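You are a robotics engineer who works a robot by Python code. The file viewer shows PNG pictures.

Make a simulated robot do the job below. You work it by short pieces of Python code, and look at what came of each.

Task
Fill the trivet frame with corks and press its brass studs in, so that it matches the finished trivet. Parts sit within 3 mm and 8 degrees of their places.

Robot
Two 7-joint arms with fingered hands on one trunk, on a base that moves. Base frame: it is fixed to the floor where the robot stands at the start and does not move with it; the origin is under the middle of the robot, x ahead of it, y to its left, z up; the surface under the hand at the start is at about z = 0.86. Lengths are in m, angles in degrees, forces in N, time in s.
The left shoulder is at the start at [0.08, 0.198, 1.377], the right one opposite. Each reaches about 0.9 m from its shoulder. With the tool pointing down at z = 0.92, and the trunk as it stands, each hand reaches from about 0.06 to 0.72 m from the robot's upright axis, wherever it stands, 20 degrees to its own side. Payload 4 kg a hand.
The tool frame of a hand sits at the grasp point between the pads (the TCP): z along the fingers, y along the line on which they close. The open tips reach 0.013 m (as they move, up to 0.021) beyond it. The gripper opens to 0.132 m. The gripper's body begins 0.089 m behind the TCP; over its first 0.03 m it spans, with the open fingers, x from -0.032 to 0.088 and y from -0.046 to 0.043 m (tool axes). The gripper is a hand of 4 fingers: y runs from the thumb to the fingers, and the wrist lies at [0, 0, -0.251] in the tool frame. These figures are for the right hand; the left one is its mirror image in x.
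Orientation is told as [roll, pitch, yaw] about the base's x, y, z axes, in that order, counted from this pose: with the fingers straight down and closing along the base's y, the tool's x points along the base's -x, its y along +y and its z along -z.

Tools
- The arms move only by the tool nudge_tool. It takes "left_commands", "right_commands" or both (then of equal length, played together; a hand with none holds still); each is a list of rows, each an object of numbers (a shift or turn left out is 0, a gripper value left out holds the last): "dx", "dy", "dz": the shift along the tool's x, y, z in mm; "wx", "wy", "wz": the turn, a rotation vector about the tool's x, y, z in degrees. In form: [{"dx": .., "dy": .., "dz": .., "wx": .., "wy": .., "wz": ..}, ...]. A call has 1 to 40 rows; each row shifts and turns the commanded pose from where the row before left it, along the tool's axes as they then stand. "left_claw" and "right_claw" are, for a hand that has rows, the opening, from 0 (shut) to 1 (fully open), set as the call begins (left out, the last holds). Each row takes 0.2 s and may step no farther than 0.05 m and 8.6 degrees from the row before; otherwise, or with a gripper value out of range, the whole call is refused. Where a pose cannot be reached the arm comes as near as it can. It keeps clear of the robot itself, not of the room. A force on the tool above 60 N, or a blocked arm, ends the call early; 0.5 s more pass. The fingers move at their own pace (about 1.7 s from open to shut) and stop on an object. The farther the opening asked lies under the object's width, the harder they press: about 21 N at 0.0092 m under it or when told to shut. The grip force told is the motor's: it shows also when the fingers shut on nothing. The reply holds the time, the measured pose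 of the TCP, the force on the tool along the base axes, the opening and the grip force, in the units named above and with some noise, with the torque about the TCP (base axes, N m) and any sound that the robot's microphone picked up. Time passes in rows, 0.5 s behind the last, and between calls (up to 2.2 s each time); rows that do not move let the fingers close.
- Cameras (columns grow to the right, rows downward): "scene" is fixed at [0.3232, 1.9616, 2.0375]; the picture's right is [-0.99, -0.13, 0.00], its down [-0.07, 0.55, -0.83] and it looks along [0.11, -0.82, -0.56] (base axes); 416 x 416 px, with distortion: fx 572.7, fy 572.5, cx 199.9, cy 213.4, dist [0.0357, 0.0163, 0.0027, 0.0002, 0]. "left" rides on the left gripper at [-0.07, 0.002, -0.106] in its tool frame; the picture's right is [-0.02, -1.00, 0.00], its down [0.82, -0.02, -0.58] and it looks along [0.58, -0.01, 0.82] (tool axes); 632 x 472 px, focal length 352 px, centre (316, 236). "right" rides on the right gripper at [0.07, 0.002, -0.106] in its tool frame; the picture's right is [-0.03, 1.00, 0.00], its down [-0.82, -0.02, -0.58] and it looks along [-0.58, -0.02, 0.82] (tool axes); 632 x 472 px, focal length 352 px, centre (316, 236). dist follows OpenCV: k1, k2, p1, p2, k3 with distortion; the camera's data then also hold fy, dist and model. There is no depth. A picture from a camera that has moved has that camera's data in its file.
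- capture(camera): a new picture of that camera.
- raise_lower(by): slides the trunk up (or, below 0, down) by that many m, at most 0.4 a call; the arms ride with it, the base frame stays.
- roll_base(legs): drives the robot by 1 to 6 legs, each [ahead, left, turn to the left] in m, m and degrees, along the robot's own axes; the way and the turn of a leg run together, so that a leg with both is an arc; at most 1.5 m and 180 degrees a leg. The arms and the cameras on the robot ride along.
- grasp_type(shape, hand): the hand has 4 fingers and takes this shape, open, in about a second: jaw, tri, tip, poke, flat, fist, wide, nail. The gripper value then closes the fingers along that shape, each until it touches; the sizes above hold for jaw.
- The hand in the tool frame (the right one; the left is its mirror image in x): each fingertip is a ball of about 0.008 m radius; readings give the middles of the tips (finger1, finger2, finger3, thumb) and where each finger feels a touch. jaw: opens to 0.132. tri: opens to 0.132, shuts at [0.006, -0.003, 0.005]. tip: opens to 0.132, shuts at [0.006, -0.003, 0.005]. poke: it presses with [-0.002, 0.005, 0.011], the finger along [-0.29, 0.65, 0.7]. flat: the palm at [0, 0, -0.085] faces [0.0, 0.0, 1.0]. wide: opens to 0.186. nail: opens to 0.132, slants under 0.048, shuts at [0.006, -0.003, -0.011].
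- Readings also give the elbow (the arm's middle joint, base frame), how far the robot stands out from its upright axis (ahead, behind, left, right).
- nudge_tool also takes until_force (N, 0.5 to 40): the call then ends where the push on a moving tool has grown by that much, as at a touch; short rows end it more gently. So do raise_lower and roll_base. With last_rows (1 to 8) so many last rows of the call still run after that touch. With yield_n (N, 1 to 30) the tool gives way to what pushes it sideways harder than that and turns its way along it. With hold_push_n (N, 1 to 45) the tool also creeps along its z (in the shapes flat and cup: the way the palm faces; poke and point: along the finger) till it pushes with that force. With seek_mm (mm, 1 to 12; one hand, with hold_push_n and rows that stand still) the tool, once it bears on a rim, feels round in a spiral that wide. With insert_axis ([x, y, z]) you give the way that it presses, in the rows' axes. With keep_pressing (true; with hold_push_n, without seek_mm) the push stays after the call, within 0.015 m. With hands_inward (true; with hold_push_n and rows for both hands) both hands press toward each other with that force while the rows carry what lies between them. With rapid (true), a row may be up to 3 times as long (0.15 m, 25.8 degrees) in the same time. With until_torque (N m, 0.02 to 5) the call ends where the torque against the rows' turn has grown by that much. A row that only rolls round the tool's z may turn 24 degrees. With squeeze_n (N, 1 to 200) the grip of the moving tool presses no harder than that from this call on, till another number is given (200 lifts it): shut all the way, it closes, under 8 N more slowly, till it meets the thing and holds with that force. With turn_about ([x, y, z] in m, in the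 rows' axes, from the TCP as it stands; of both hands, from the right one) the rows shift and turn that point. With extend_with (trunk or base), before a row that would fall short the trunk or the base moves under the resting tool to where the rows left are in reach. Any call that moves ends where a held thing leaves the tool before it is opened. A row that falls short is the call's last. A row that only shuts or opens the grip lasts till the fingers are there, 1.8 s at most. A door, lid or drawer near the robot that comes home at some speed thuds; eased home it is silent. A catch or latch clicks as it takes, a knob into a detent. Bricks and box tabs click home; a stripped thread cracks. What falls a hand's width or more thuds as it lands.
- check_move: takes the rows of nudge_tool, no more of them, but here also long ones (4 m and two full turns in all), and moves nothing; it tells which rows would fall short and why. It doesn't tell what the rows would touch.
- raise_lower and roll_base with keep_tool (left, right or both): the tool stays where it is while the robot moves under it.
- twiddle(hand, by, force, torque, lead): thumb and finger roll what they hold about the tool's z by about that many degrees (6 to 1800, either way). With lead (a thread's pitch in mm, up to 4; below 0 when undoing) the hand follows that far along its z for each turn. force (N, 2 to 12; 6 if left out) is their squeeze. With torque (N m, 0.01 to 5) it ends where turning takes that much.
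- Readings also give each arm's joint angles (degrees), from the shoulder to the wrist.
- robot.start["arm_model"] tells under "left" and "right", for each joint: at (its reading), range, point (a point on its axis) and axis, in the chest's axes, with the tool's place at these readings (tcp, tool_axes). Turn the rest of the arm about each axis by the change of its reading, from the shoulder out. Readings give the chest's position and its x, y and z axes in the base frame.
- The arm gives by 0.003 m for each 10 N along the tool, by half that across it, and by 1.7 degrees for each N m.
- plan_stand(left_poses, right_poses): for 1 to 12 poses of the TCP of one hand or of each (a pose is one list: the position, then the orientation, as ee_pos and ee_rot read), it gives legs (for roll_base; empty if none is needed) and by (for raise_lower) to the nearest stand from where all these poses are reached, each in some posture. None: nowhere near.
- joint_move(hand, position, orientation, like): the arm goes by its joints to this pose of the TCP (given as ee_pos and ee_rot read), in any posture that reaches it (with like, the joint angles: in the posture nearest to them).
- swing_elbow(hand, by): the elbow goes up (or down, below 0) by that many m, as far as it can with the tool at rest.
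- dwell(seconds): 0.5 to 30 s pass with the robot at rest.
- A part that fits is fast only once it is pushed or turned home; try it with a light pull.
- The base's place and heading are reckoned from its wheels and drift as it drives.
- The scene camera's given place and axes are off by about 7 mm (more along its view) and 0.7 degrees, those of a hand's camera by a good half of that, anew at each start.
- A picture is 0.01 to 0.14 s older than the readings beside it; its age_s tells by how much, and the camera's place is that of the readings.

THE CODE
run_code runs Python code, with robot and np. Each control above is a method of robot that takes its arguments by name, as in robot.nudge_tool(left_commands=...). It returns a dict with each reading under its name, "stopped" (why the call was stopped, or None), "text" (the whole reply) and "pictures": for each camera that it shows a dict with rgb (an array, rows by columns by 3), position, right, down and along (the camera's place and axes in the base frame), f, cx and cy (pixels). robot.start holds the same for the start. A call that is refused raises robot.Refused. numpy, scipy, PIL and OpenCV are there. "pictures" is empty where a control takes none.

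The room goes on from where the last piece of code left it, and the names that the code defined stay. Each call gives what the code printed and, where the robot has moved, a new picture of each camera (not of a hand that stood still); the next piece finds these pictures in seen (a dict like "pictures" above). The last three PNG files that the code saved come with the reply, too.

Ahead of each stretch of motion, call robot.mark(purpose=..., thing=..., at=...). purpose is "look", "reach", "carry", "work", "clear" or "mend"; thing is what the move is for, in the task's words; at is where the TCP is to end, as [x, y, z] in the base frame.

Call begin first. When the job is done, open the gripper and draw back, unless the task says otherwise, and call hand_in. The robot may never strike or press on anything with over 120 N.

Request:
begin()

```text
The code runs in /workdir/runs/start0.
time: 0.0
left_ee_pos: [0.2897, 0.4442, 0.9867]
left_ee_rot: [0.1, 0.1, 0.0]
left_ft_force: [-0.7, 0.3, 0.7]
left_moment: [0.02, 0.01, -0.02]
left_width: 0.1316
left_gripper_force: 0.0
left_shape: jaw
left_fingertips: [[-0.0172, 0.0739, 0.0059], [0.0178, 0.0739, 0.0052], [0.0175, -0.0742, 0.0052], [-0.0182, -0.0743, 0.0051]]
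left_joint angles: [49.9, -42.4, 84.5, 70.9, 60.5, -148.5, 100.7]
left_elbow: [0.0973, 0.2196, 1.1518]
right_ee_pos: [0.5887, 0.0269, 1.0693]
right_ee_rot: [0.0, 0.0, 0.0]
right_ft_force: [-0.4, -0.5, -0.2]
right_moment: [0.03, 0.0, -0.01]
right_width: 0.132
right_gripper_force: 0.0
right_shape: jaw
right_fingertips: [[0.0177, 0.0739, 0.0047], [-0.0175, 0.0743, 0.0041], [-0.0182, -0.0731, 0.0045], [0.0184, -0.0739, 0.0048]]
right_joint angles: [-23.8, 34.9, 33.7, 49.0, 108.0, 161.5, 41.8]
right_elbow: [0.3219, -0.0912, 1.2104]
trunk travel left (down, up): [-0.787, 0.053]
robot x, y, heading: [0.001, 0.0021, -0.1]
stands out: [0.649, 0.275, 0.528, 0.286]
chest position: [0.0027, 0.0008, 1.3777]
chest axes: [[1.0, 0.0, -0.0021], [0.0, 1.0, -0.0011], [0.0021, 0.0011, 1.0]]
at 0 s; pictures: scene, right, left
```

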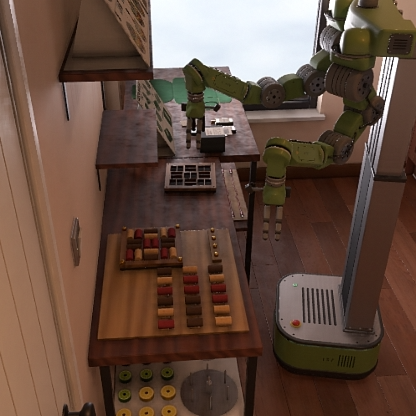

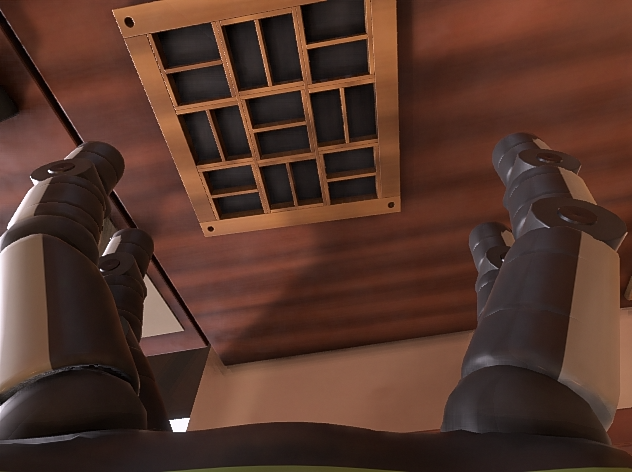

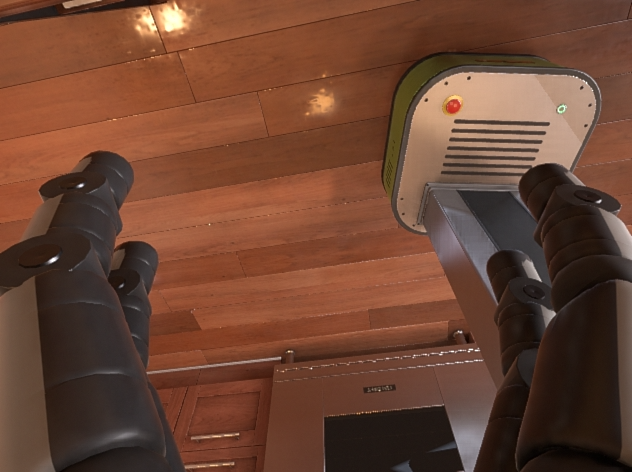

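```python
from PIL import Image
import cv2, json
s=robot.start
print(s.keys())
for k,p in s['pictures'].items():
    print(k,{a:(np.round(b,4).tolist() if a!='rgb' and not isinstance(b,str) else (b.shape if a=='rgb' else b)) for a,b in p.items()})
print(s['arm_model'])
sc=s['pictures']['scene']['rgb']
Image.fromarray(sc[200:380,80:270]).resize((190*6,180*6),Image.LANCZOS).save('a.png')
Image.fromarray(sc[100:240,120:270]).resize((150*6,140*6),Image.LANCZOS).save('b.png')
Image.fromarray(s['pictures']['right']['rgb']).resize((632*2,472*2),Image.LANCZOS).save('c.png')
```

```text
dict_keys(['stopped', 'text', 'time', 'left_ee_pos', 'left_ee_rot', 'left_ft_force', 'left_moment', 'left_width', 'left_gripper_force', 'left_shape', 'left_fingertips', 'left_joint angles', 'left_elbow', 'right_ee_pos', 'right_ee_rot', 'right_ft_force', 'right_moment', 'right_width', 'right_gripper_force', 'right_shape', 'right_fingertips', 'right_joint angles', 'right_elbow', 'trunk travel left (down, up)', 'robot x, y, heading', 'stands out', 'chest position', 'chest axes', 'pictures', 'arm_model'])
scene {'position': [0.3232, 1.9616, 2.0375], 'right': [-0.9918, -0.1279, 0.0], 'down': [-0.0712, 0.5521, -0.8307], 'along': [0.1062, -0.8239, -0.5567], 'f': 572.7, 'cx': 199.9, 'cy': 213.4, 'fy': 572.5, 'dist': [0.0357, 0.0163, 0.0027, 0.0002, 0.0], 'model': 'radial', 'age_s': 0.044, 'rgb': (416, 416, 3)}
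right {'position': [0.5195, 0.0289, 1.1743], 'right': [0.0252, 0.9997, 0.0013], 'down': [0.816, -0.0213, 0.5777], 'along': [0.5775, -0.0135, -0.8163], 'f': 351.6, 'cx': 316.0, 'cy': 236.0, 'age_s': 0.022, 'rgb': (472, 632, 3)}
left {'position': [0.3612, 0.447, 1.0934], 'right': [0.0259, -0.9997, -0.0008], 'down': [-0.8154, -0.0217, 0.5785], 'along': [-0.5784, -0.0143, -0.8156], 'f': 351.6, 'cx': 316.0, 'cy': 236.0, 'age_s': 0.03, 'rgb': (472, 632, 3)}
{'left': {'at': [49.85, -42.44, 84.51, 70.94, 60.54, -148.46, 100.66], 'range': [[-107.0, 107.0], [-66.0, 124.0], [-26.0, 95.0], [2.0, 147.0], [-164.0, 164.0], [-164.0, 164.0], [-172.0, 172.0]], 'point': [[0.077, 0.1959, 0.1006], [0.0772, 0.196, 0.0005], [0.0044, 0.1095, -0.1237], [0.0944, 0.2161, -0.2239], [0.1614, 0.2956, -0.2186], [0.2843, 0.4414, -0.1371], [0.2846, 0.4416, -0.2071]], 'axis': [[-0.0021, -0.0011, 1.0], [0.7644, -0.6448, 0.0009], [0.7644, -0.6448, 0.0009], [0.7644, -0.6448, 0.0009], [-0.5926, -0.7031, -0.393], [-0.1624, -0.8524, 0.4971], [-0.0035, -0.0029, 1.0]], 'slides': [False, False, False, False, False, False, False], 'tcp': [0.2852, 0.4422, -0.3884], 'tool_axes': [[-1.0, 0.0005, -0.0035], [0.0005, 1.0, 0.0029], [0.0035, 0.0029, -1.0]]}, 'right': {'at': [-23.8, 34.89, 33.7, 48.95, 108.01, 161.52, 41.83], 'range': [[-107.0, 107.0], [-66.0, 124.0], [-26.0, 95.0], [2.0, 147.0], [-164.0, 164.0], [-164.0, 164.0], [-172.0, 172.0]], 'point': [[0.077, -0.1992, 0.1001], [0.0772, -0.1991, 0.0001], [0.1653, -0.1601, -0.1375], [0.3205, -0.0917, -0.1648], [0.4149, -0.0501, -0.1514], [0.583, 0.0241, -0.055], [0.5833, 0.0242, -0.125]], 'axis': [[0.0021, 0.0011, -1.0], [0.4036, -0.9149, -0.0002], [0.4036, -0.9149, -0.0002], [0.4036, -0.9149, -0.0002], [0.8103, 0.3574, 0.4644], [0.6471, 0.5782, -0.497], [0.0035, 0.0016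, -1.0]], 'slides': [False, False, False, False, False, False, False], 'tcp': [0.5839, 0.0245, -0.3064], 'tool_axes': [[-1.0, 0.0002, -0.0035], [0.0002, 1.0, 0.0016], [0.0035, 0.0016, -1.0]]}}
at 0 s; pictures: a.png, b.png, c.png
```

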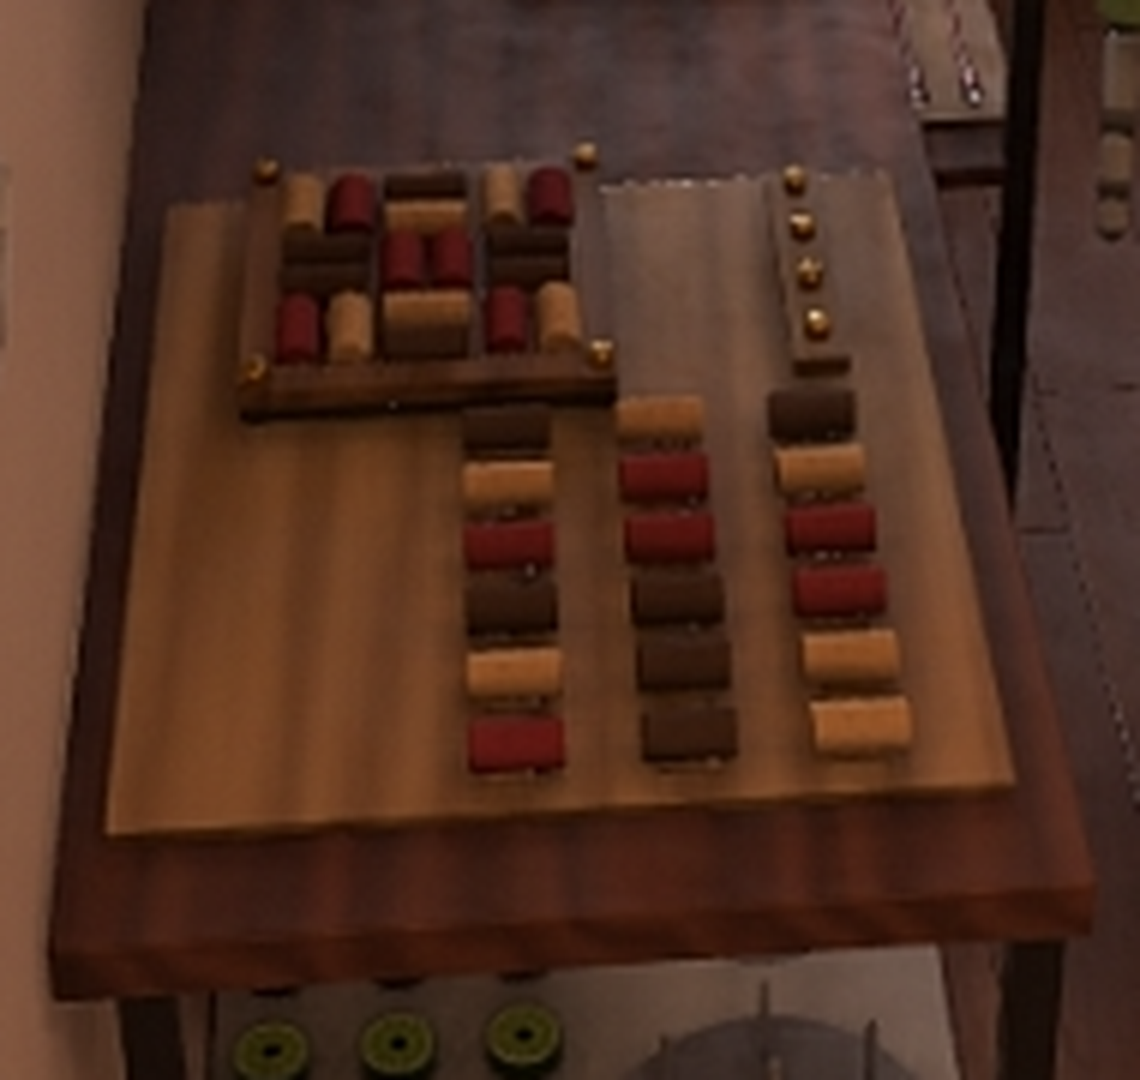

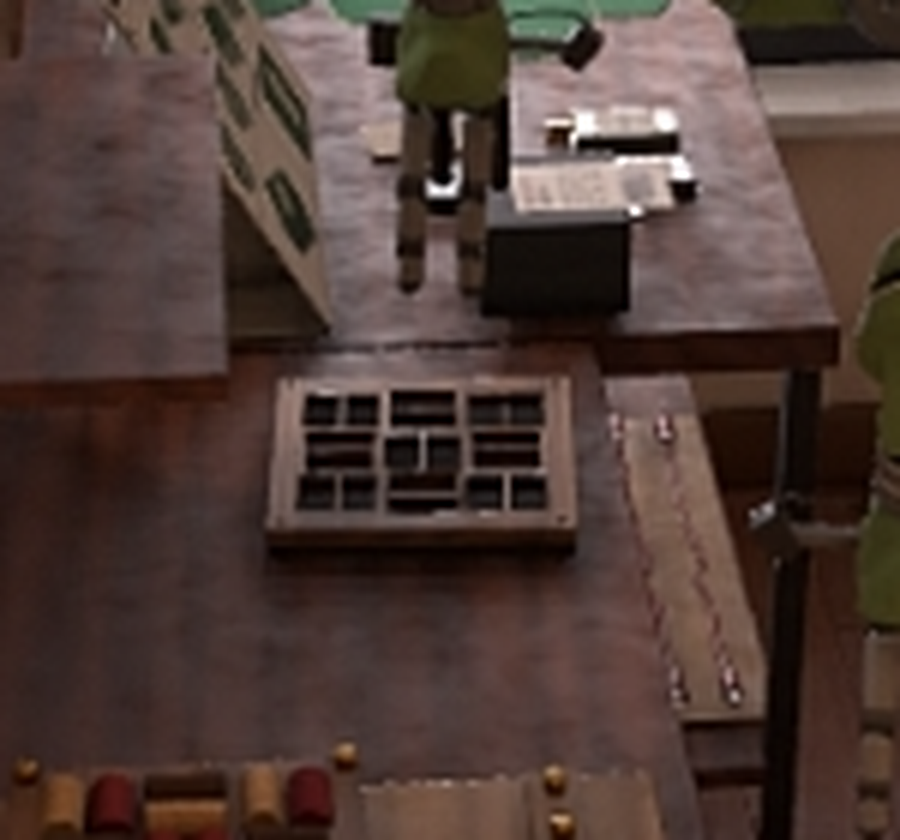

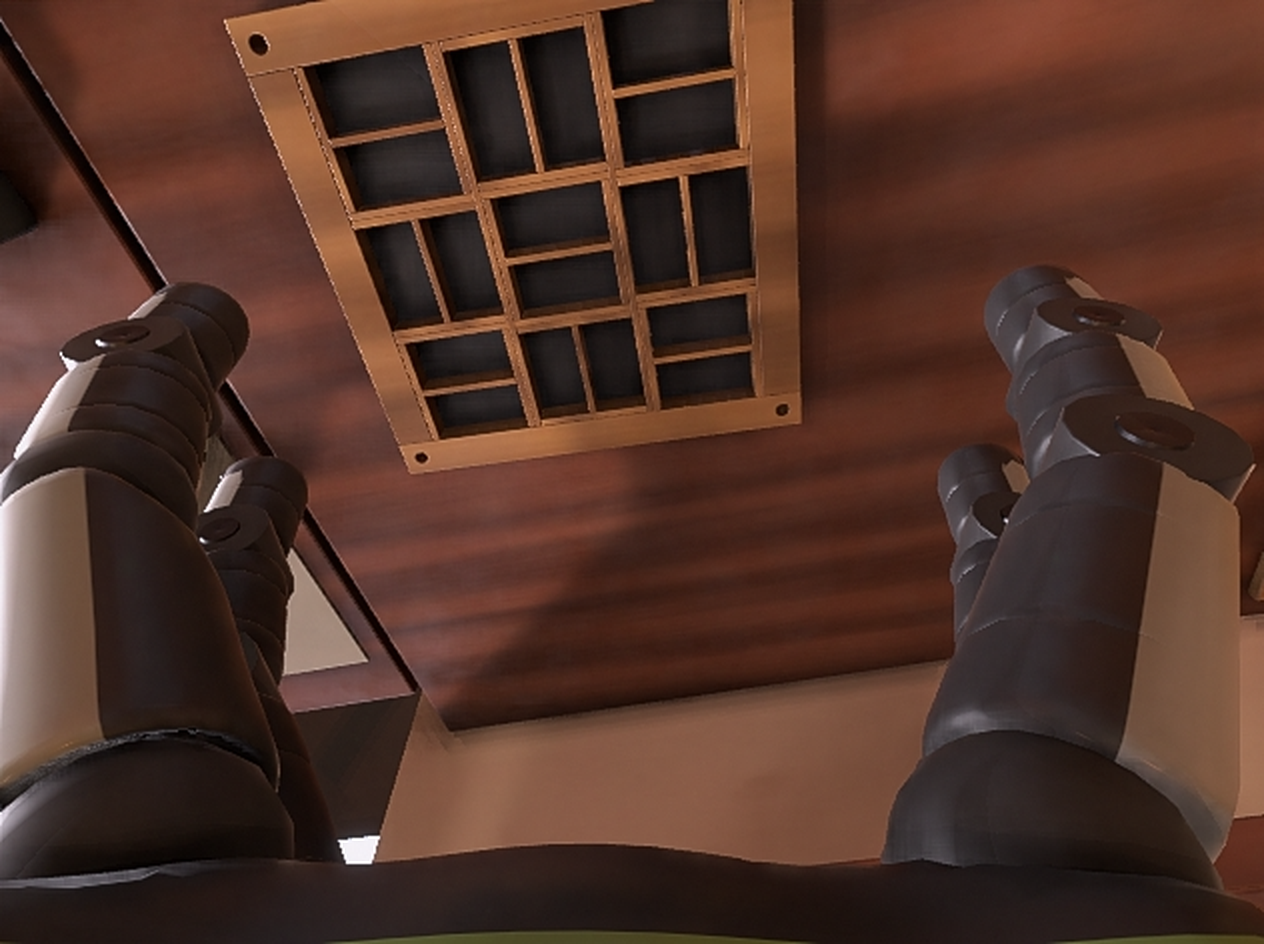

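```python
np.set_printoptions(precision=4,suppress=True,linewidth=160)
def ray(p,u,v):
    if 'dist' in p:
        K=np.array([[p['f'],0,p['cx']],[0,p.get('fy',p['f']),p['cy']],[0,0,1]])
        x,y=cv2.undistortPoints(np.array([[[u,v]]],float),K,np.array(p['dist']))[0,0]
    else:
        x=(u-p['cx'])/p['f'];y=(v-p['cy'])/p['f']
    d=np.array(p['along'])+x*np.array(p['right'])+y*np.array(p['down'])
    return np.array(p['position']),d/np.linalg.norm(d)
def bp(p,u,v,z):
    o,d=ray(p,u,v); return o+d*(z-o[2])/d[2]
def proj(p,X):
    X=np.atleast_2d(X)-np.array(p['position'])
    c=np.stack([X@np.array(p['right']),X@np.array(p['down']),X@np.array(p['along'])],1)
    if 'dist' in p:
        K=np.array([[p['f'],0,p['cx']],[0,p.get('fy',p['f']),p['cy']],[0,0,1]])
        return cv2.projectPoints(c,np.zeros(3),np.zeros(3),K,np.array(p['dist']))[0][:,0]
    return np.stack([p['cx']+p['f']*c[:,0]/c[:,2],p['cy']+p['f']*c[:,1]/c[:,2]],1)
def tri(obs):
    A=np.zeros((3,3));b=np.zeros(3)
    for p,u,v in obs:
        o,d=ray(p,u,v);M=np.eye(3)-np.outer(d,d);A+=M;b+=M@o
    X=np.linalg.solve(A,b)
    return X,[np.round(proj(p,X)[0]-[u,v],1) for p,u,v in obs]
S0=s['pictures']['scene'];R0=s['pictures']['right']
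for z in(0.87,0.88,0.89):
    print(z,[bp(R0,u/2,v/2,z)[:2] for u,v in[(258,43),(421,457),(782,410)]])
    print(z,[bp(S0,120+u/6,100+v/6,z)[:2] for u,v in[(562,385),(290,388),(280,520),(563,518)]])
A=lambda u,v,z:bp(S0,80+u/6,200+v/6,z)[:2]
print('board',[A(u,v,.865) for u,v in[(168,207),(888,173),(1015,780),(107,830)]])
print('table',[A(u,v,.86) for u,v in[(50,958),(1092,885),(890,40)]])
print('model studs',[A(u,v,.895) for u,v in[(266,170),(586,155),(601,351),(254,371)]])
print('studs',[A(u,v,.895) for u,v in[(794,180),(801,224),(809,270),(817,322)]])
for col in [[(506,425),(508,482),(509,545),(511,607),(514,672),(516,742)],[(660,417),(664,476),(669,537),(677,598),(683,662),(688,732)],[(811,411),(820,467),(829,527),(840,590),(851,655),(860,724)]]:
    print([A(u,v,.878) for u,v in col])
Image.fromarray(sc).resize((416*3,416*3),Image.LANCZOS).save('a.png')
```

```text
0.87 [array([ 0.5367, -0.1096]), array([ 0.7223, -0.086 ]), array([0.6988, 0.0997])]
0.87 [array([ 0.5361, -0.1424]), array([ 0.7243, -0.1138]), array([0.6999, 0.0629]), array([0.516 , 0.0366])]
0.88 [array([ 0.5362, -0.105 ]), array([ 0.7156, -0.0822]), array([0.6929, 0.0973])]
0.88 [array([ 0.5343, -0.1244]), array([ 0.7208, -0.096 ]), array([0.6966, 0.0791]), array([0.5143, 0.0531])]
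0.89 [array([ 0.5356, -0.1005]), array([ 0.709 , -0.0784]), array([0.687, 0.095])]
0.89 [array([ 0.5324, -0.1064]), array([ 0.7174, -0.0783]), array([0.6934, 0.0954]), array([0.5127, 0.0696])]
board [array([0.8475, 0.398 ]), array([0.4358, 0.3108]), array([0.334 , 0.7931]), array([0.7476, 0.8778])]
table [array([0.7533, 0.9508]), array([0.2957, 0.8491]), array([0.4476, 0.1601])]
model studs [array([0.7877, 0.3956]), array([0.6078, 0.3575]), array([0.5707, 0.5363]), array([0.7503, 0.5764])]
studs [array([0.4857, 0.3669]), array([0.4771, 0.4087]), array([0.4681, 0.4508]), array([0.4589, 0.4965])]
[array([0.6142, 0.5833]), array([0.6049, 0.6284]), array([0.5958, 0.676 ]), array([0.5867, 0.7208]), array([0.5771, 0.7656]), array([0.5678, 0.8116])]
[array([0.5347, 0.5665]), array([0.5258, 0.6135]), array([0.5167, 0.6598]), array([0.5064, 0.704 ]), array([0.4973, 0.7484]), array([0.4885, 0.7948])]
[array([0.4561, 0.5513]), array([0.4466, 0.596 ]), array([0.4373, 0.6419]), array([0.4271, 0.6879]), array([0.4173, 0.7332]), array([0.4086, 0.7792])]
at 0 s; pictures: a.png
```

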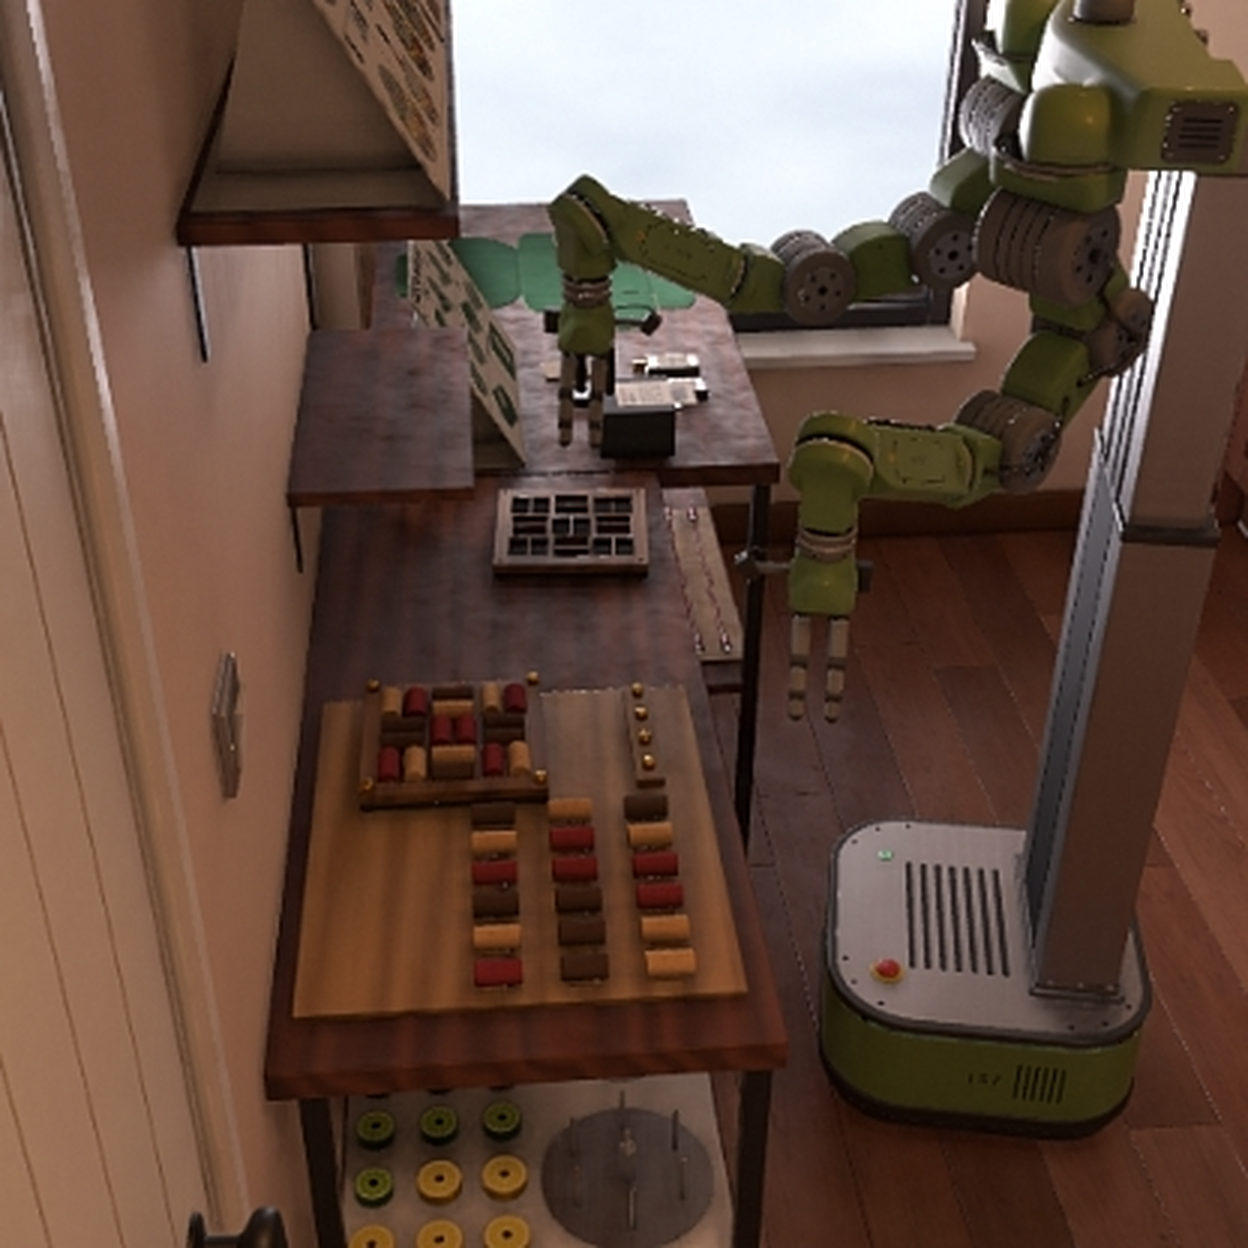

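```python
a=np.radians(12.4);D=np.array([np.cos(a),np.sin(a),0]);T=np.array([-np.sin(a),np.cos(a),0])
def dtz(X):return np.array([X@D,X@T,X[2]])
def onplane(p,u,v,n,c):
    o,d=ray(p,u,v);return o+d*(c-o@n)/(d@n)
print('wall/table back edge',[dtz(bp(R0,u/2,v/2,.86)) for u,v in[(450,730),(945,660)]])
print('table right end',[dtz(bp(R0,u/2,v/2,.86)) for u,v in[(450,730),(20,40),(420,690)]])
print('table',[dtz(bp(S0,u/3,v/3,.86)) for u,v in[(266,1078),(786,1042),(660,474),(325,510)]])
for wd in (0.95,0.97):
  X=onplane(S0,289/3,494/3,D,wd);print('low shelf',[dtz(bp(S0,u/3,v/3,X[2])) for u,v in[(289,494),(471,487),(468,328),(312,333)]])
  X=onplane(S0,180/3,218/3,D,wd);print('high shelf',[dtz(bp(S0,u/3,v/3,X[2])) for u,v in[(180,218),(456,208)]])
print('base',[bp(S0,u/3,v/3,.2) for u,v in[(830,870),(830,960),(900,822),(980,1040),(1148,980)]])
L0=s['pictures']['left']
print('base',[bp(L0,u,v,.2) for u,v in[(395,150),(410,90),(500,62),(600,100)]],[bp(L0,u,v,.05) for u,v in[(383,170),(400,80),(490,52)]])
print([m for m in dir(robot) if not m.startswith('_')])
import inspect
for m in ['nudge_tool','plan_stand','check_move','joint_move','grasp_type','roll_base','capture','mark']:
    try: print(m,inspect.signature(getattr(robot,m)),getattr(robot,m).__doc__)
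    except Exception as e: print(m,e)
```

```text
wall/table back edge [array([ 0.9242, -0.3226,  0.86  ]), array([0.9316, 0.032 , 0.86  ])]
table right end [array([ 0.9242, -0.3226,  0.86  ]), array([ 0.4777, -0.3144,  0.86  ]), array([ 0.8757, -0.3252,  0.86  ])]
table [array([0.9391, 0.7658, 0.86  ]), array([0.471 , 0.7652, 0.86  ]), array([ 0.4577, -0.3244,  0.86  ]), array([ 0.9331, -0.261 ,  0.86  ])]
low shelf [array([ 0.95  , -0.0033,  1.0282]), array([ 0.7307, -0.0016,  1.0282]), array([ 0.7225, -0.48  ,  1.0282]), array([ 0.9462, -0.4814,  1.0282])]
high shelf [array([0.95  , 0.5127, 1.5597]), array([0.7337, 0.5078, 1.5597])]
low shelf [array([ 0.97  , -0.1769,  0.9335]), array([ 0.7301, -0.175 ,  0.9335]), array([ 0.7212, -0.6983,  0.9335]), array([ 0.9659, -0.6999,  0.9335])]
high shelf [array([0.97  , 0.3875, 1.5149]), array([0.7334, 0.3821, 1.5149])]
base [array([ 0.2242, -0.1506,  0.2   ]), array([0.221 , 0.0523, 0.2   ]), array([ 0.1114, -0.2854,  0.2   ]), array([0.0075, 0.1842, 0.2   ]), array([-0.2442,  0.0311,  0.2   ])]
base [array([0.013, 0.229, 0.2  ]), array([0.1642, 0.2164, 0.2   ]), array([0.2305, 0.0201, 0.2   ]), array([ 0.1532, -0.2517,  0.2   ])] [array([-0.1134,  0.2204,  0.05  ]), array([0.1565, 0.2101, 0.05  ]), array([ 0.2317, -0.0172,  0.05  ])]
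['Refused', 'start']
nudge_tool (**given) None
plan_stand (**given) None
check_move (**given) None
joint_move (**given) None
grasp_type (**given) None
roll_base (**given) None
capture (**given) None
mark (**given) None
at 0 s; pictures: none, as the robot has not moved
```

```python
def rect(p,c,ang,z,half=0.12,res=0.00025,fn=None):
    # top view, picture up = local x (away), picture left = local y
    n=int(2*half/res);g=(np.arange(n)-(n-1)/2)*res
    ex=np.array([np.cos(np.radians(ang)),np.sin(np.radians(ang)),0]);ey=np.array([-ex[1],ex[0],0])
    X=np.array([c[0],c[1],z])-g[:,None,None]*ex-g[None,:,None]*ey
    uv=proj(p,X.reshape(-1,3)).reshape(n,n,2).astype(np.float32)
    im=cv2.remap(p['rgb'],uv[...,0],uv[...,1],cv2.INTER_CUBIC)
    if fn:Image.fromarray(im).save(fn)
    return im
rect(R0,(0.612,0.0),7.3,0.885,fn='a.png')
rect(S0,(0.68,0.466),12.4,0.895,fn='b.png')
def P(d,t,z):return (D*d+T*t+[0,0,z]).tolist()
for yaw0 in (12.4,):
  poses=[P(.725,.675,.88)+[0,0,12.4+90],P(.565,.675,.88)+[0,0,12.4+90],P(.555,.25,.9)+[0,0,102],P(.68,-.235,.9)+[0,0,97],P(.5,-.22,.9)+[0,0,97],P(.66,-.2,.9)+[0,0,187],P(.7,-.05,.9)+[0,0,187]]
  r=robot.plan_stand(left_poses=poses);print(r['text'])
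  poses=[P(.725,.675,.88)+[0,0,12.4+90],P(.565,.675,.88)+[0,0,12.4+90],P(.555,.25,.9)+[0,0,102],P(.68,-.235,.9)+[0,0,7],P(.5,-.22,.9)+[0,0,7],P(.66,-.2,.9)+[0,0,97],P(.7,-.05,.9)+[0,0,7]]
  r=robot.plan_stand(right_poses=poses);print(r['text'])
```

```text
legs: None
by: None
legs: None
by: None
at 0 s; pictures: scene, a.png, b.png
```

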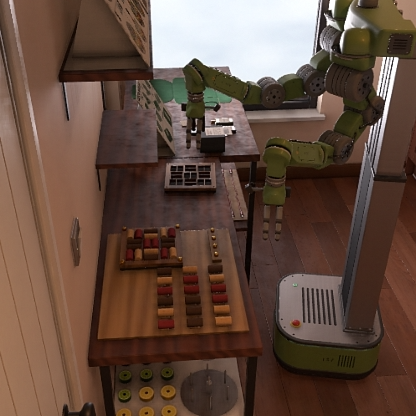

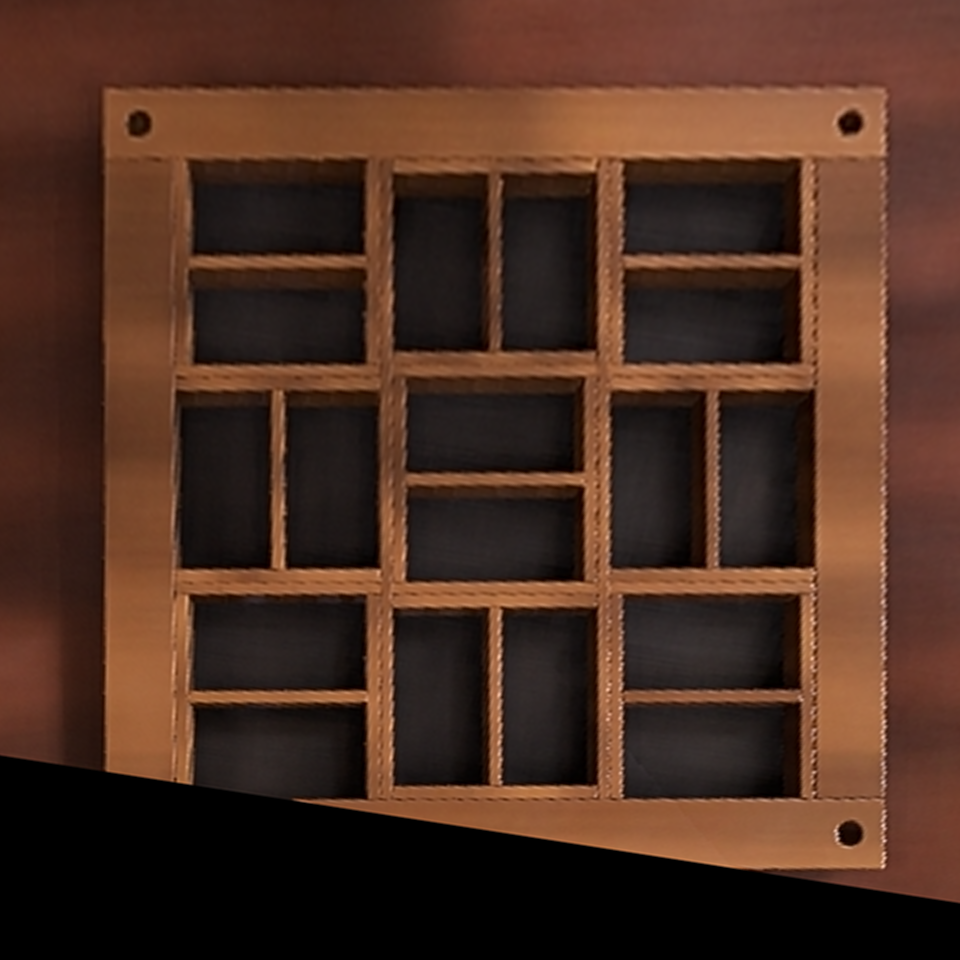

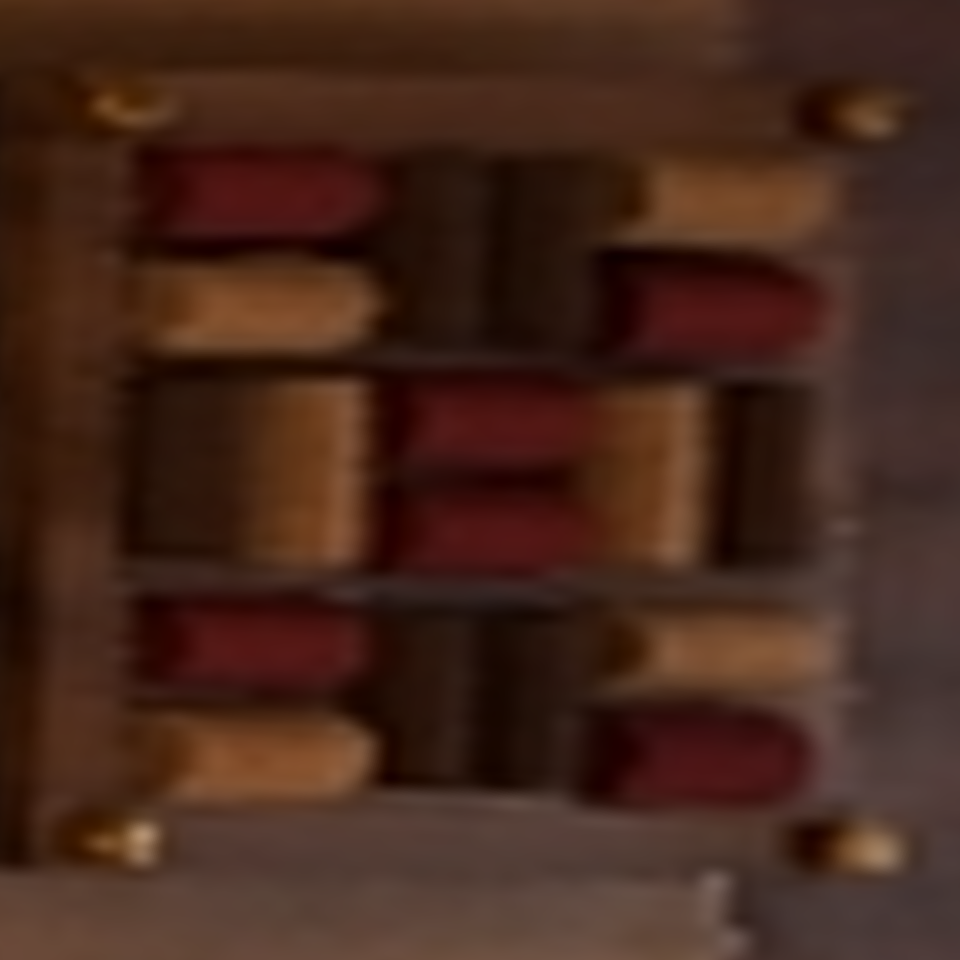

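```python
print(tri([(L0,453,104),(S0,887/3,968/3)]),tri([(L0,561,108),(S0,885/3,855/3)]))
im=rect(L0,(0.0,0.0),0,0.2,half=0.4,res=0.001)
im2=rect(S0,(0.0,0.0),0,0.2,half=0.4,res=0.001)
Image.fromarray(np.hstack([im,im2])).save('a.png')
Image.fromarray(sc[330:416,80:270]).resize((190*6,86*6),Image.LANCZOS).save('b.png')
Image.fromarray(L0['rgb'][0:60,0:200]).resize((1200,360),Image.LANCZOS).save('c.png')
print([dtz(bp(L0,u,v,.86)) for u,v in[(0,18),(60,10),(160,2)]])
```

```text
(array([0.1472, 0.1288, 0.2663]), [array([0.1, 1.9]), array([-0.9,  0.3])]) (array([ 0.1455, -0.1233,  0.2625]), [array([0.2, 1.2]), array([-0.5,  0.2])])
[array([0.4684, 0.5375, 0.86  ]), array([0.4654, 0.5018, 0.86  ]), array([0.4583, 0.4452, 0.86  ])]
at 0 s; pictures: a.png, b.png, c.png
```

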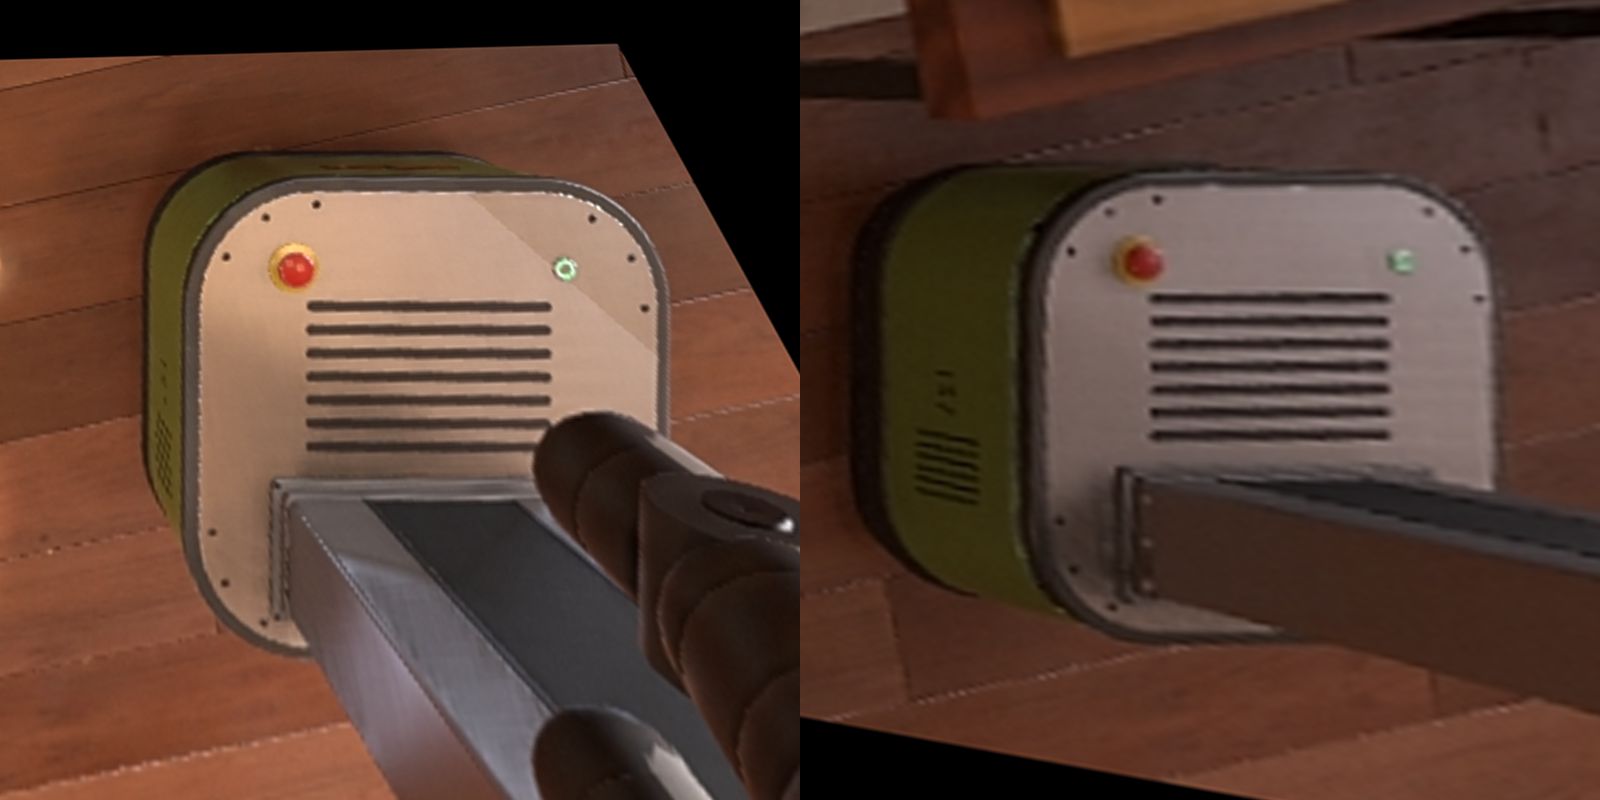

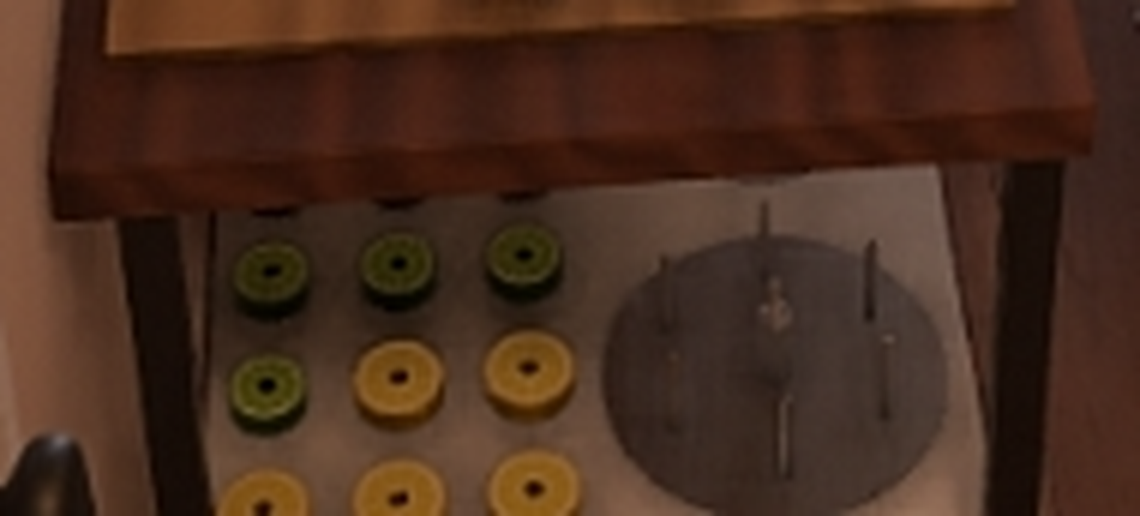

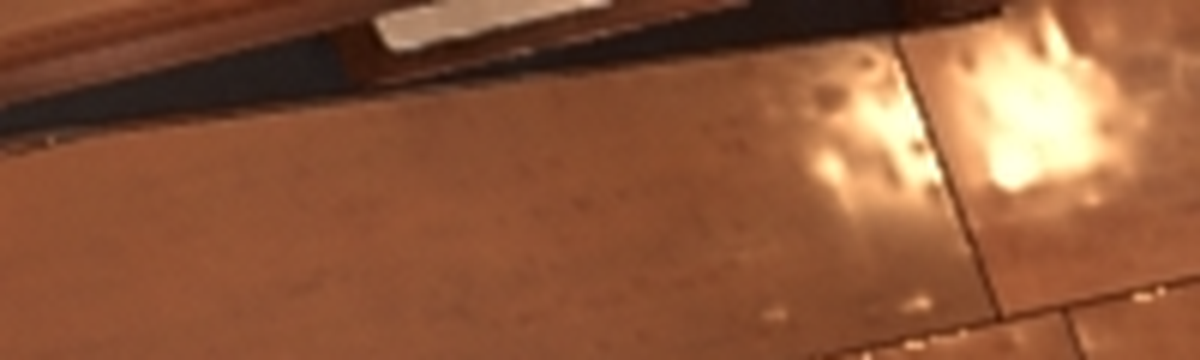

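```python
from scipy.spatial.transform import Rotation as Ro
from scipy.optimize import least_squares
AM=s['arm_model']
R_DOWN=np.diag([-1.,1,-1])
def rpy2R(r):return Ro.from_euler('xyz',r,degrees=True).as_matrix()@R_DOWN
def R2rpy(R):return Ro.from_matrix(R@R_DOWN.T).as_euler('xyz',degrees=True)
def fk(h,q,pts=False):
    m=AM[h];R=np.eye(3);p=np.zeros(3);J=[]
    for i in range(7):
        ax=np.array(m['axis'][i]);ax=ax/np.linalg.norm(ax);c=np.array(m['point'][i])
        J.append(R@c+p)
        Ri=Ro.from_rotvec(ax*np.radians(q[i]-m['at'][i])).as_matrix()
        p=p+R@(c-Ri@c);R=R@Ri
    out=(R@np.array(m['tcp'])+p,R@np.array(m['tool_axes']).T)
    return out+(J,) if pts else out
def ik(h,p,R,q0,w=0.002):
    rg=np.array(AM[h]['range']);q0=np.clip(q0,rg[:,0]+1,rg[:,1]-1)
    def f(q):
        pp,RR=fk(h,q);return np.r_[(pp-p)*1000,Ro.from_matrix(RR@R.T).as_rotvec(degrees=True)*3,(q-q0)*w]
    r=least_squares(f,q0,bounds=(rg[:,0],rg[:,1]));return r.x,np.linalg.norm(r.fun[:6])
def stand(theta,dc,ts):
    hd=np.radians(12.4-theta);Rb=Ro.from_rotvec([0,0,hd]).as_matrix()
    sh=Rb@np.array([0.08,0.198,0]);c=D*dc+T*(ts-sh@T)
    return c,Rb,np.degrees(hd)
c,Rb,hd=stand(30,0.162,0.235);print(c,hd)
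def test(h,c,Rb,zc,poses,q):
    for nm,p,r in poses:
        q,e=ik(h,Rb.T@(np.array(p)-c-[0,0,zc]),Rb.T@rpy2R(r),q)
        J=fk(h,q,True)[2]
        print(nm,np.round(q),round(e,2),'elbow',np.round(dtz(Rb@J[3]+c+[0,0,zc]),2))
for zc in(1.30,1.26):
  print(zc)
  test('left',c,Rb,zc,[('mid',P(.55,.35,1.0),[0,0,60]),('c1',P(.565,.44,.88),[0,0,102]),('c2',P(.565,.675,.88),[0,0,102]),('c3',P(.725,.675,.88),[0,0,102]),('c4',P(.725,.44,.88),[0,0,102]),('stud',P(.553,.254,.89),[0,0,102]),('via',P(.55,.1,.96),[0,0,102]),('B',P(.54,-.13,.88),[0,0,97]),('B',P(.6,-.2,.88),[0,0,97]),('A',P(.53,-.08,.88),[0,0,187]),('A',P(.66,-.19,.88),[0,0,187]),('hole',P(.68,-.234,.89),[0,0,187]),('hole',P(.50,-.21,.89),[0,0,187])],np.array(AM['left']['at']))
```

```text
[0.136  0.1359 0.    ] -17.6
1.3
mid [  61.  -66.   95.   93.   70. -157.  172.] 30.39 elbow [0.29 0.21 1.1 ]
c1 [  74.  -58.   95.   64.   44. -120.  172.] 22.58 elbow [0.32 0.23 1.1 ]
c2 [  92.    8.   62.   30.   44. -125.  162.] 0.0 elbow [0.42 0.41 1.11]
c3 [  78.   44.   28.   18.   36. -110.  167.] 0.0 elbow [0.52 0.45 1.16]
c4 [  62.   -8.   95.    2.   39. -105.  172.] 37.16 elbow [0.45 0.31 1.16]
stud [  63.  -66.   51.  120.   53. -111.  172.] 85.14 elbow [0.19 0.15 1.06]
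via [ 52. -66.  21. 147.  64. -96. 172.] 151.32 elbow [0.1  0.14 1.09]
B [ -7. -66.  95.  44.  64. -50. 172.] 180.52 elbow [0.3  0.26 1.1 ]
B [-10. -27.  95.   2.  65. -50. 172.] 178.18 elbow [0.4  0.17 1.12]
A [-27. -35.  95.  40. 136. 125.  98.] 0.0 elbow [0.36 0.18 1.11]
A [-22.  21.  55.  20. 141. 117.  97.] 0.0 elbow [0.47 0.05 1.14]
hole [-23.  40.  36.  15. 144. 112. 101.] 0.0 elbow [0.5  0.01 1.17]
hole [-39.   1.  68.  35. 133. 130. 106.] 0.0 elbow [0.39 0.07 1.1 ]
1.26
mid [  62.  -66.   95.   99.   73. -160.  172.] 49.91 elbow [0.29 0.21 1.06]
c1 [  76.  -61.   95.   73.   47. -124.  172.] 34.93 elbow [0.31 0.22 1.06]
c2 [  92.    9.   65.   32.   50. -135.  168.] 0.0 elbow [0.42 0.41 1.08]
c3 [  78.   43.   33.   20.   40. -119.  172.] 0.0 elbow [0.52 0.45 1.13]
c4 [  63.   -4.   95.    2.   43. -113.  172.] 50.76 elbow [0.46 0.32 1.13]
stud [  66.  -66.   46.  130.   56. -114.  172.] 95.23 elbow [0.18 0.13 1.02]
via [  52.  -66.   26.  147.   67. -100.  172.] 161.61 elbow [0.11 0.15 1.04]
B [ -6. -66.  95.  49.  66. -55. 172.] 192.79 elbow [0.29 0.26 1.06]
B [ -9. -23.  95.   2.  67. -57. 172.] 191.98 elbow [0.41 0.17 1.09]
A [-27. -33.  95.  46. 128. 138.  89.] 0.0 elbow [0.37 0.17 1.07]
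A [-22.  22.  56.  24. 135. 127.  91.] 0.0 elbow [0.47 0.05 1.1 ]
hole [-23.  40.  39.  19. 138. 121.  96.] 0.0 elbow [0.5  0.01 1.13]
hole [-39.   2.  71.  36. 126. 140. 100.] 0.0 elbow [0.39 0.07 1.08]
at 0 s; pictures: none, as the robot has not moved
```

```python
for zc in(1.377,1.30):
  print(zc)
  test('left',c,Rb,zc,[('mid',P(.6,.3,1.05),[0,0,-60]),('c1',P(.565,.44,.88),[0,0,-78]),('c2',P(.565,.675,.88),[0,0,-78]),('c3',P(.725,.675,.88),[0,0,-78]),('c3up',P(.725,.675,.95),[0,0,-78]),('c4',P(.725,.44,.88),[0,0,-78]),('stud',P(.553,.254,.89),[0,0,-78]),('via',P(.6,.2,.96),[0,0,-78]),('B',P(.54,-.13,.88),[0,0,-83]),('B',P(.6,-.2,.88),[0,0,-83]),('A',P(.53,-.08,.88),[0,0,-173]),('A',P(.66,-.19,.88),[0,0,-173]),('hole',P(.68,-.234,.89),[0,0,-173]),('hole',P(.50,-.21,.89),[0,0,-173]),('stud',P(.553,.254,.89),[0,0,-168])],np.array(AM['left']['at']))
print('right shoulder',dtz(c+Rb@np.array([.08,-.198,0])))
for d_,t_,z_,pit,yw in[(.3,-.35,1.08,-20,46),(.33,-.38,1.05,-20,55),(.36,-.42,1.05,-20,60),(.28,-.3,1.0,-25,40)]:
  test('right',c,Rb,1.30,[('park',P(d_,t_,z_),[0,pit,yw])],np.array(AM['right']['at']))
print(rpy2R([0,-20,46]))
Image.fromarray(sc[60:175,120:270]).resize((150*7,115*7),Image.LANCZOS).save('b.png')
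print([dtz(bp(S0,120+u/6,100+v/6,z)) for u,v,z in[(484,315,.86),(630,312,.86),(328,330,.86),(838,328,.86),(600,340,.86)]])
```

```text
1.377
mid [  43.  -57.   95.   82.   74. -164.   78.] 6.93 elbow [0.32 0.23 1.18]
c1 [  71.  -32.   55.   81.   47. -130.    6.] 0.0 elbow [0.33 0.24 1.09]
c2 [  92.   16.   32.   50.   41. -120.  -21.] 0.0 elbow [0.42 0.4  1.13]
c3 [ 78.  57.  -0.  23.  29. -95. -20.] 0.0 elbow [0.53 0.46 1.22]
c3up [  78.   46.   18.   29.   38. -114.  -10.] 0.0 elbow [0.52 0.45 1.22]
c4 [  57.    1.   41.   59.   44. -126.   17.] 0.0 elbow [0.45 0.3  1.11]
stud [  35.  -48.   51.  101.   48. -132.   43.] 0.0 elbow [0.25 0.23 1.1 ]
via [  23.  -49.   75.   86.   58. -146.   65.] 0.0 elbow [0.31 0.24 1.13]
B [ -30.  -10.   54.   55.   43. -123.   97.] 0.0 elbow [0.39 0.14 1.12]
B [ -28.   17.   37.   39.   38. -115.   90.] 0.0 elbow [0.44 0.06 1.15]
A [ -27.  -13.   41.   78.   50. -134.   12.] 0.0 elbow [0.37 0.18 1.08]
A [ -22.   30.   18.   46.   38. -115.   -5.] 0.0 elbow [0.47 0.05 1.15]
hole [ -23.   49.    5.   31.   33. -104.  -10.] 0.0 elbow [0.5  0.01 1.2 ]
hole [ -39.   10.   32.   59.   46. -127.   19.] 0.0 elbow [0.39 0.08 1.11]
stud [  35.  -35.   30.  115.   56. -143.  -39.] 0.0 elbow [0.26 0.23 1.07]
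1.3
mid [  43.  -64.   95.  100.   74. -164.   78.] 44.03 elbow [0.3  0.23 1.1 ]
c1 [  71.  -29.   55.   91.   74. -164.   33.] 0.0 elbow [0.35 0.25 1.02]
c2 [  92.   19.   28.   64.   58. -145.   -4.] 0.0 elbow [0.42 0.41 1.05]
c3 [  78.   49.    8.   40.   41. -120.   -7.] 0.0 elbow [0.52 0.45 1.13]
c3up [  78.   47.   20.   40.   50. -135.    2.] 0.0 elbow [0.52 0.45 1.15]
c4 [  57.    0.   48.   63.   59. -147.   32.] 0.0 elbow [0.46 0.3  1.05]
stud [  35.  -55.   67.  102.   64. -153.   59.] 0.0 elbow [0.26 0.23 1.05]
via [  23.  -58.   95.   81.   74. -164.   81.] 0.26 elbow [0.32 0.24 1.1 ]
B [ -30.  -13.   68.   53.   53. -138.  107.] 0.0 elbow [0.39 0.13 1.07]
B [ -28.   14.   50.   39.   47. -130.   99.] 0.0 elbow [0.44 0.06 1.1 ]
A [ -27.  -16.   53.   79.   69. -158.   31.] 0.0 elbow [0.37 0.16 1.03]
A [ -22.   28.   25.   53.   50. -135.    7.] 0.0 elbow [0.47 0.05 1.08]
hole [ -23.   44.   14.   41.   43. -124.    1.] 0.0 elbow [0.5  0.01 1.12]
hole [ -39.    7.   47.   56.   57. -144.   30.] 0.0 elbow [0.39 0.07 1.07]
stud [  35.  -48.   58.  108.   74. -164.  -21.] 0.0 elbow [0.27 0.23 1.03]
right shoulder [ 0.1323 -0.1079  0.    ]
park [ 43. -59.  95.  96. 133. 164. -72.] 58.23 elbow [ 0.13 -0.09  1.1 ]
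park [ 39. -43.  95.  75. 132. 164. -79.] 48.12 elbow [ 0.14 -0.14  1.1 ]
park [ 37. -22.  95.  49. 131. 164. -84.] 40.55 elbow [ 0.17 -0.21  1.13]
park [ 46. -66.  93.  92. 134. 164. -73.] 19.33 elbow [ 0.12 -0.06  1.1 ]
[[-0.6528 -0.7193  0.2376]
 [-0.676   0.6947  0.246 ]
 [-0.342   0.     -0.9397]]
[array([ 0.5364, -0.3823,  0.86  ]), array([ 0.4294, -0.3776,  0.86  ]), array([ 0.6513, -0.3691,  0.86  ]), array([ 0.2819, -0.3395,  0.86  ]), array([ 0.4563, -0.3365,  0.86  ])]
at 0 s; pictures: b.png
```

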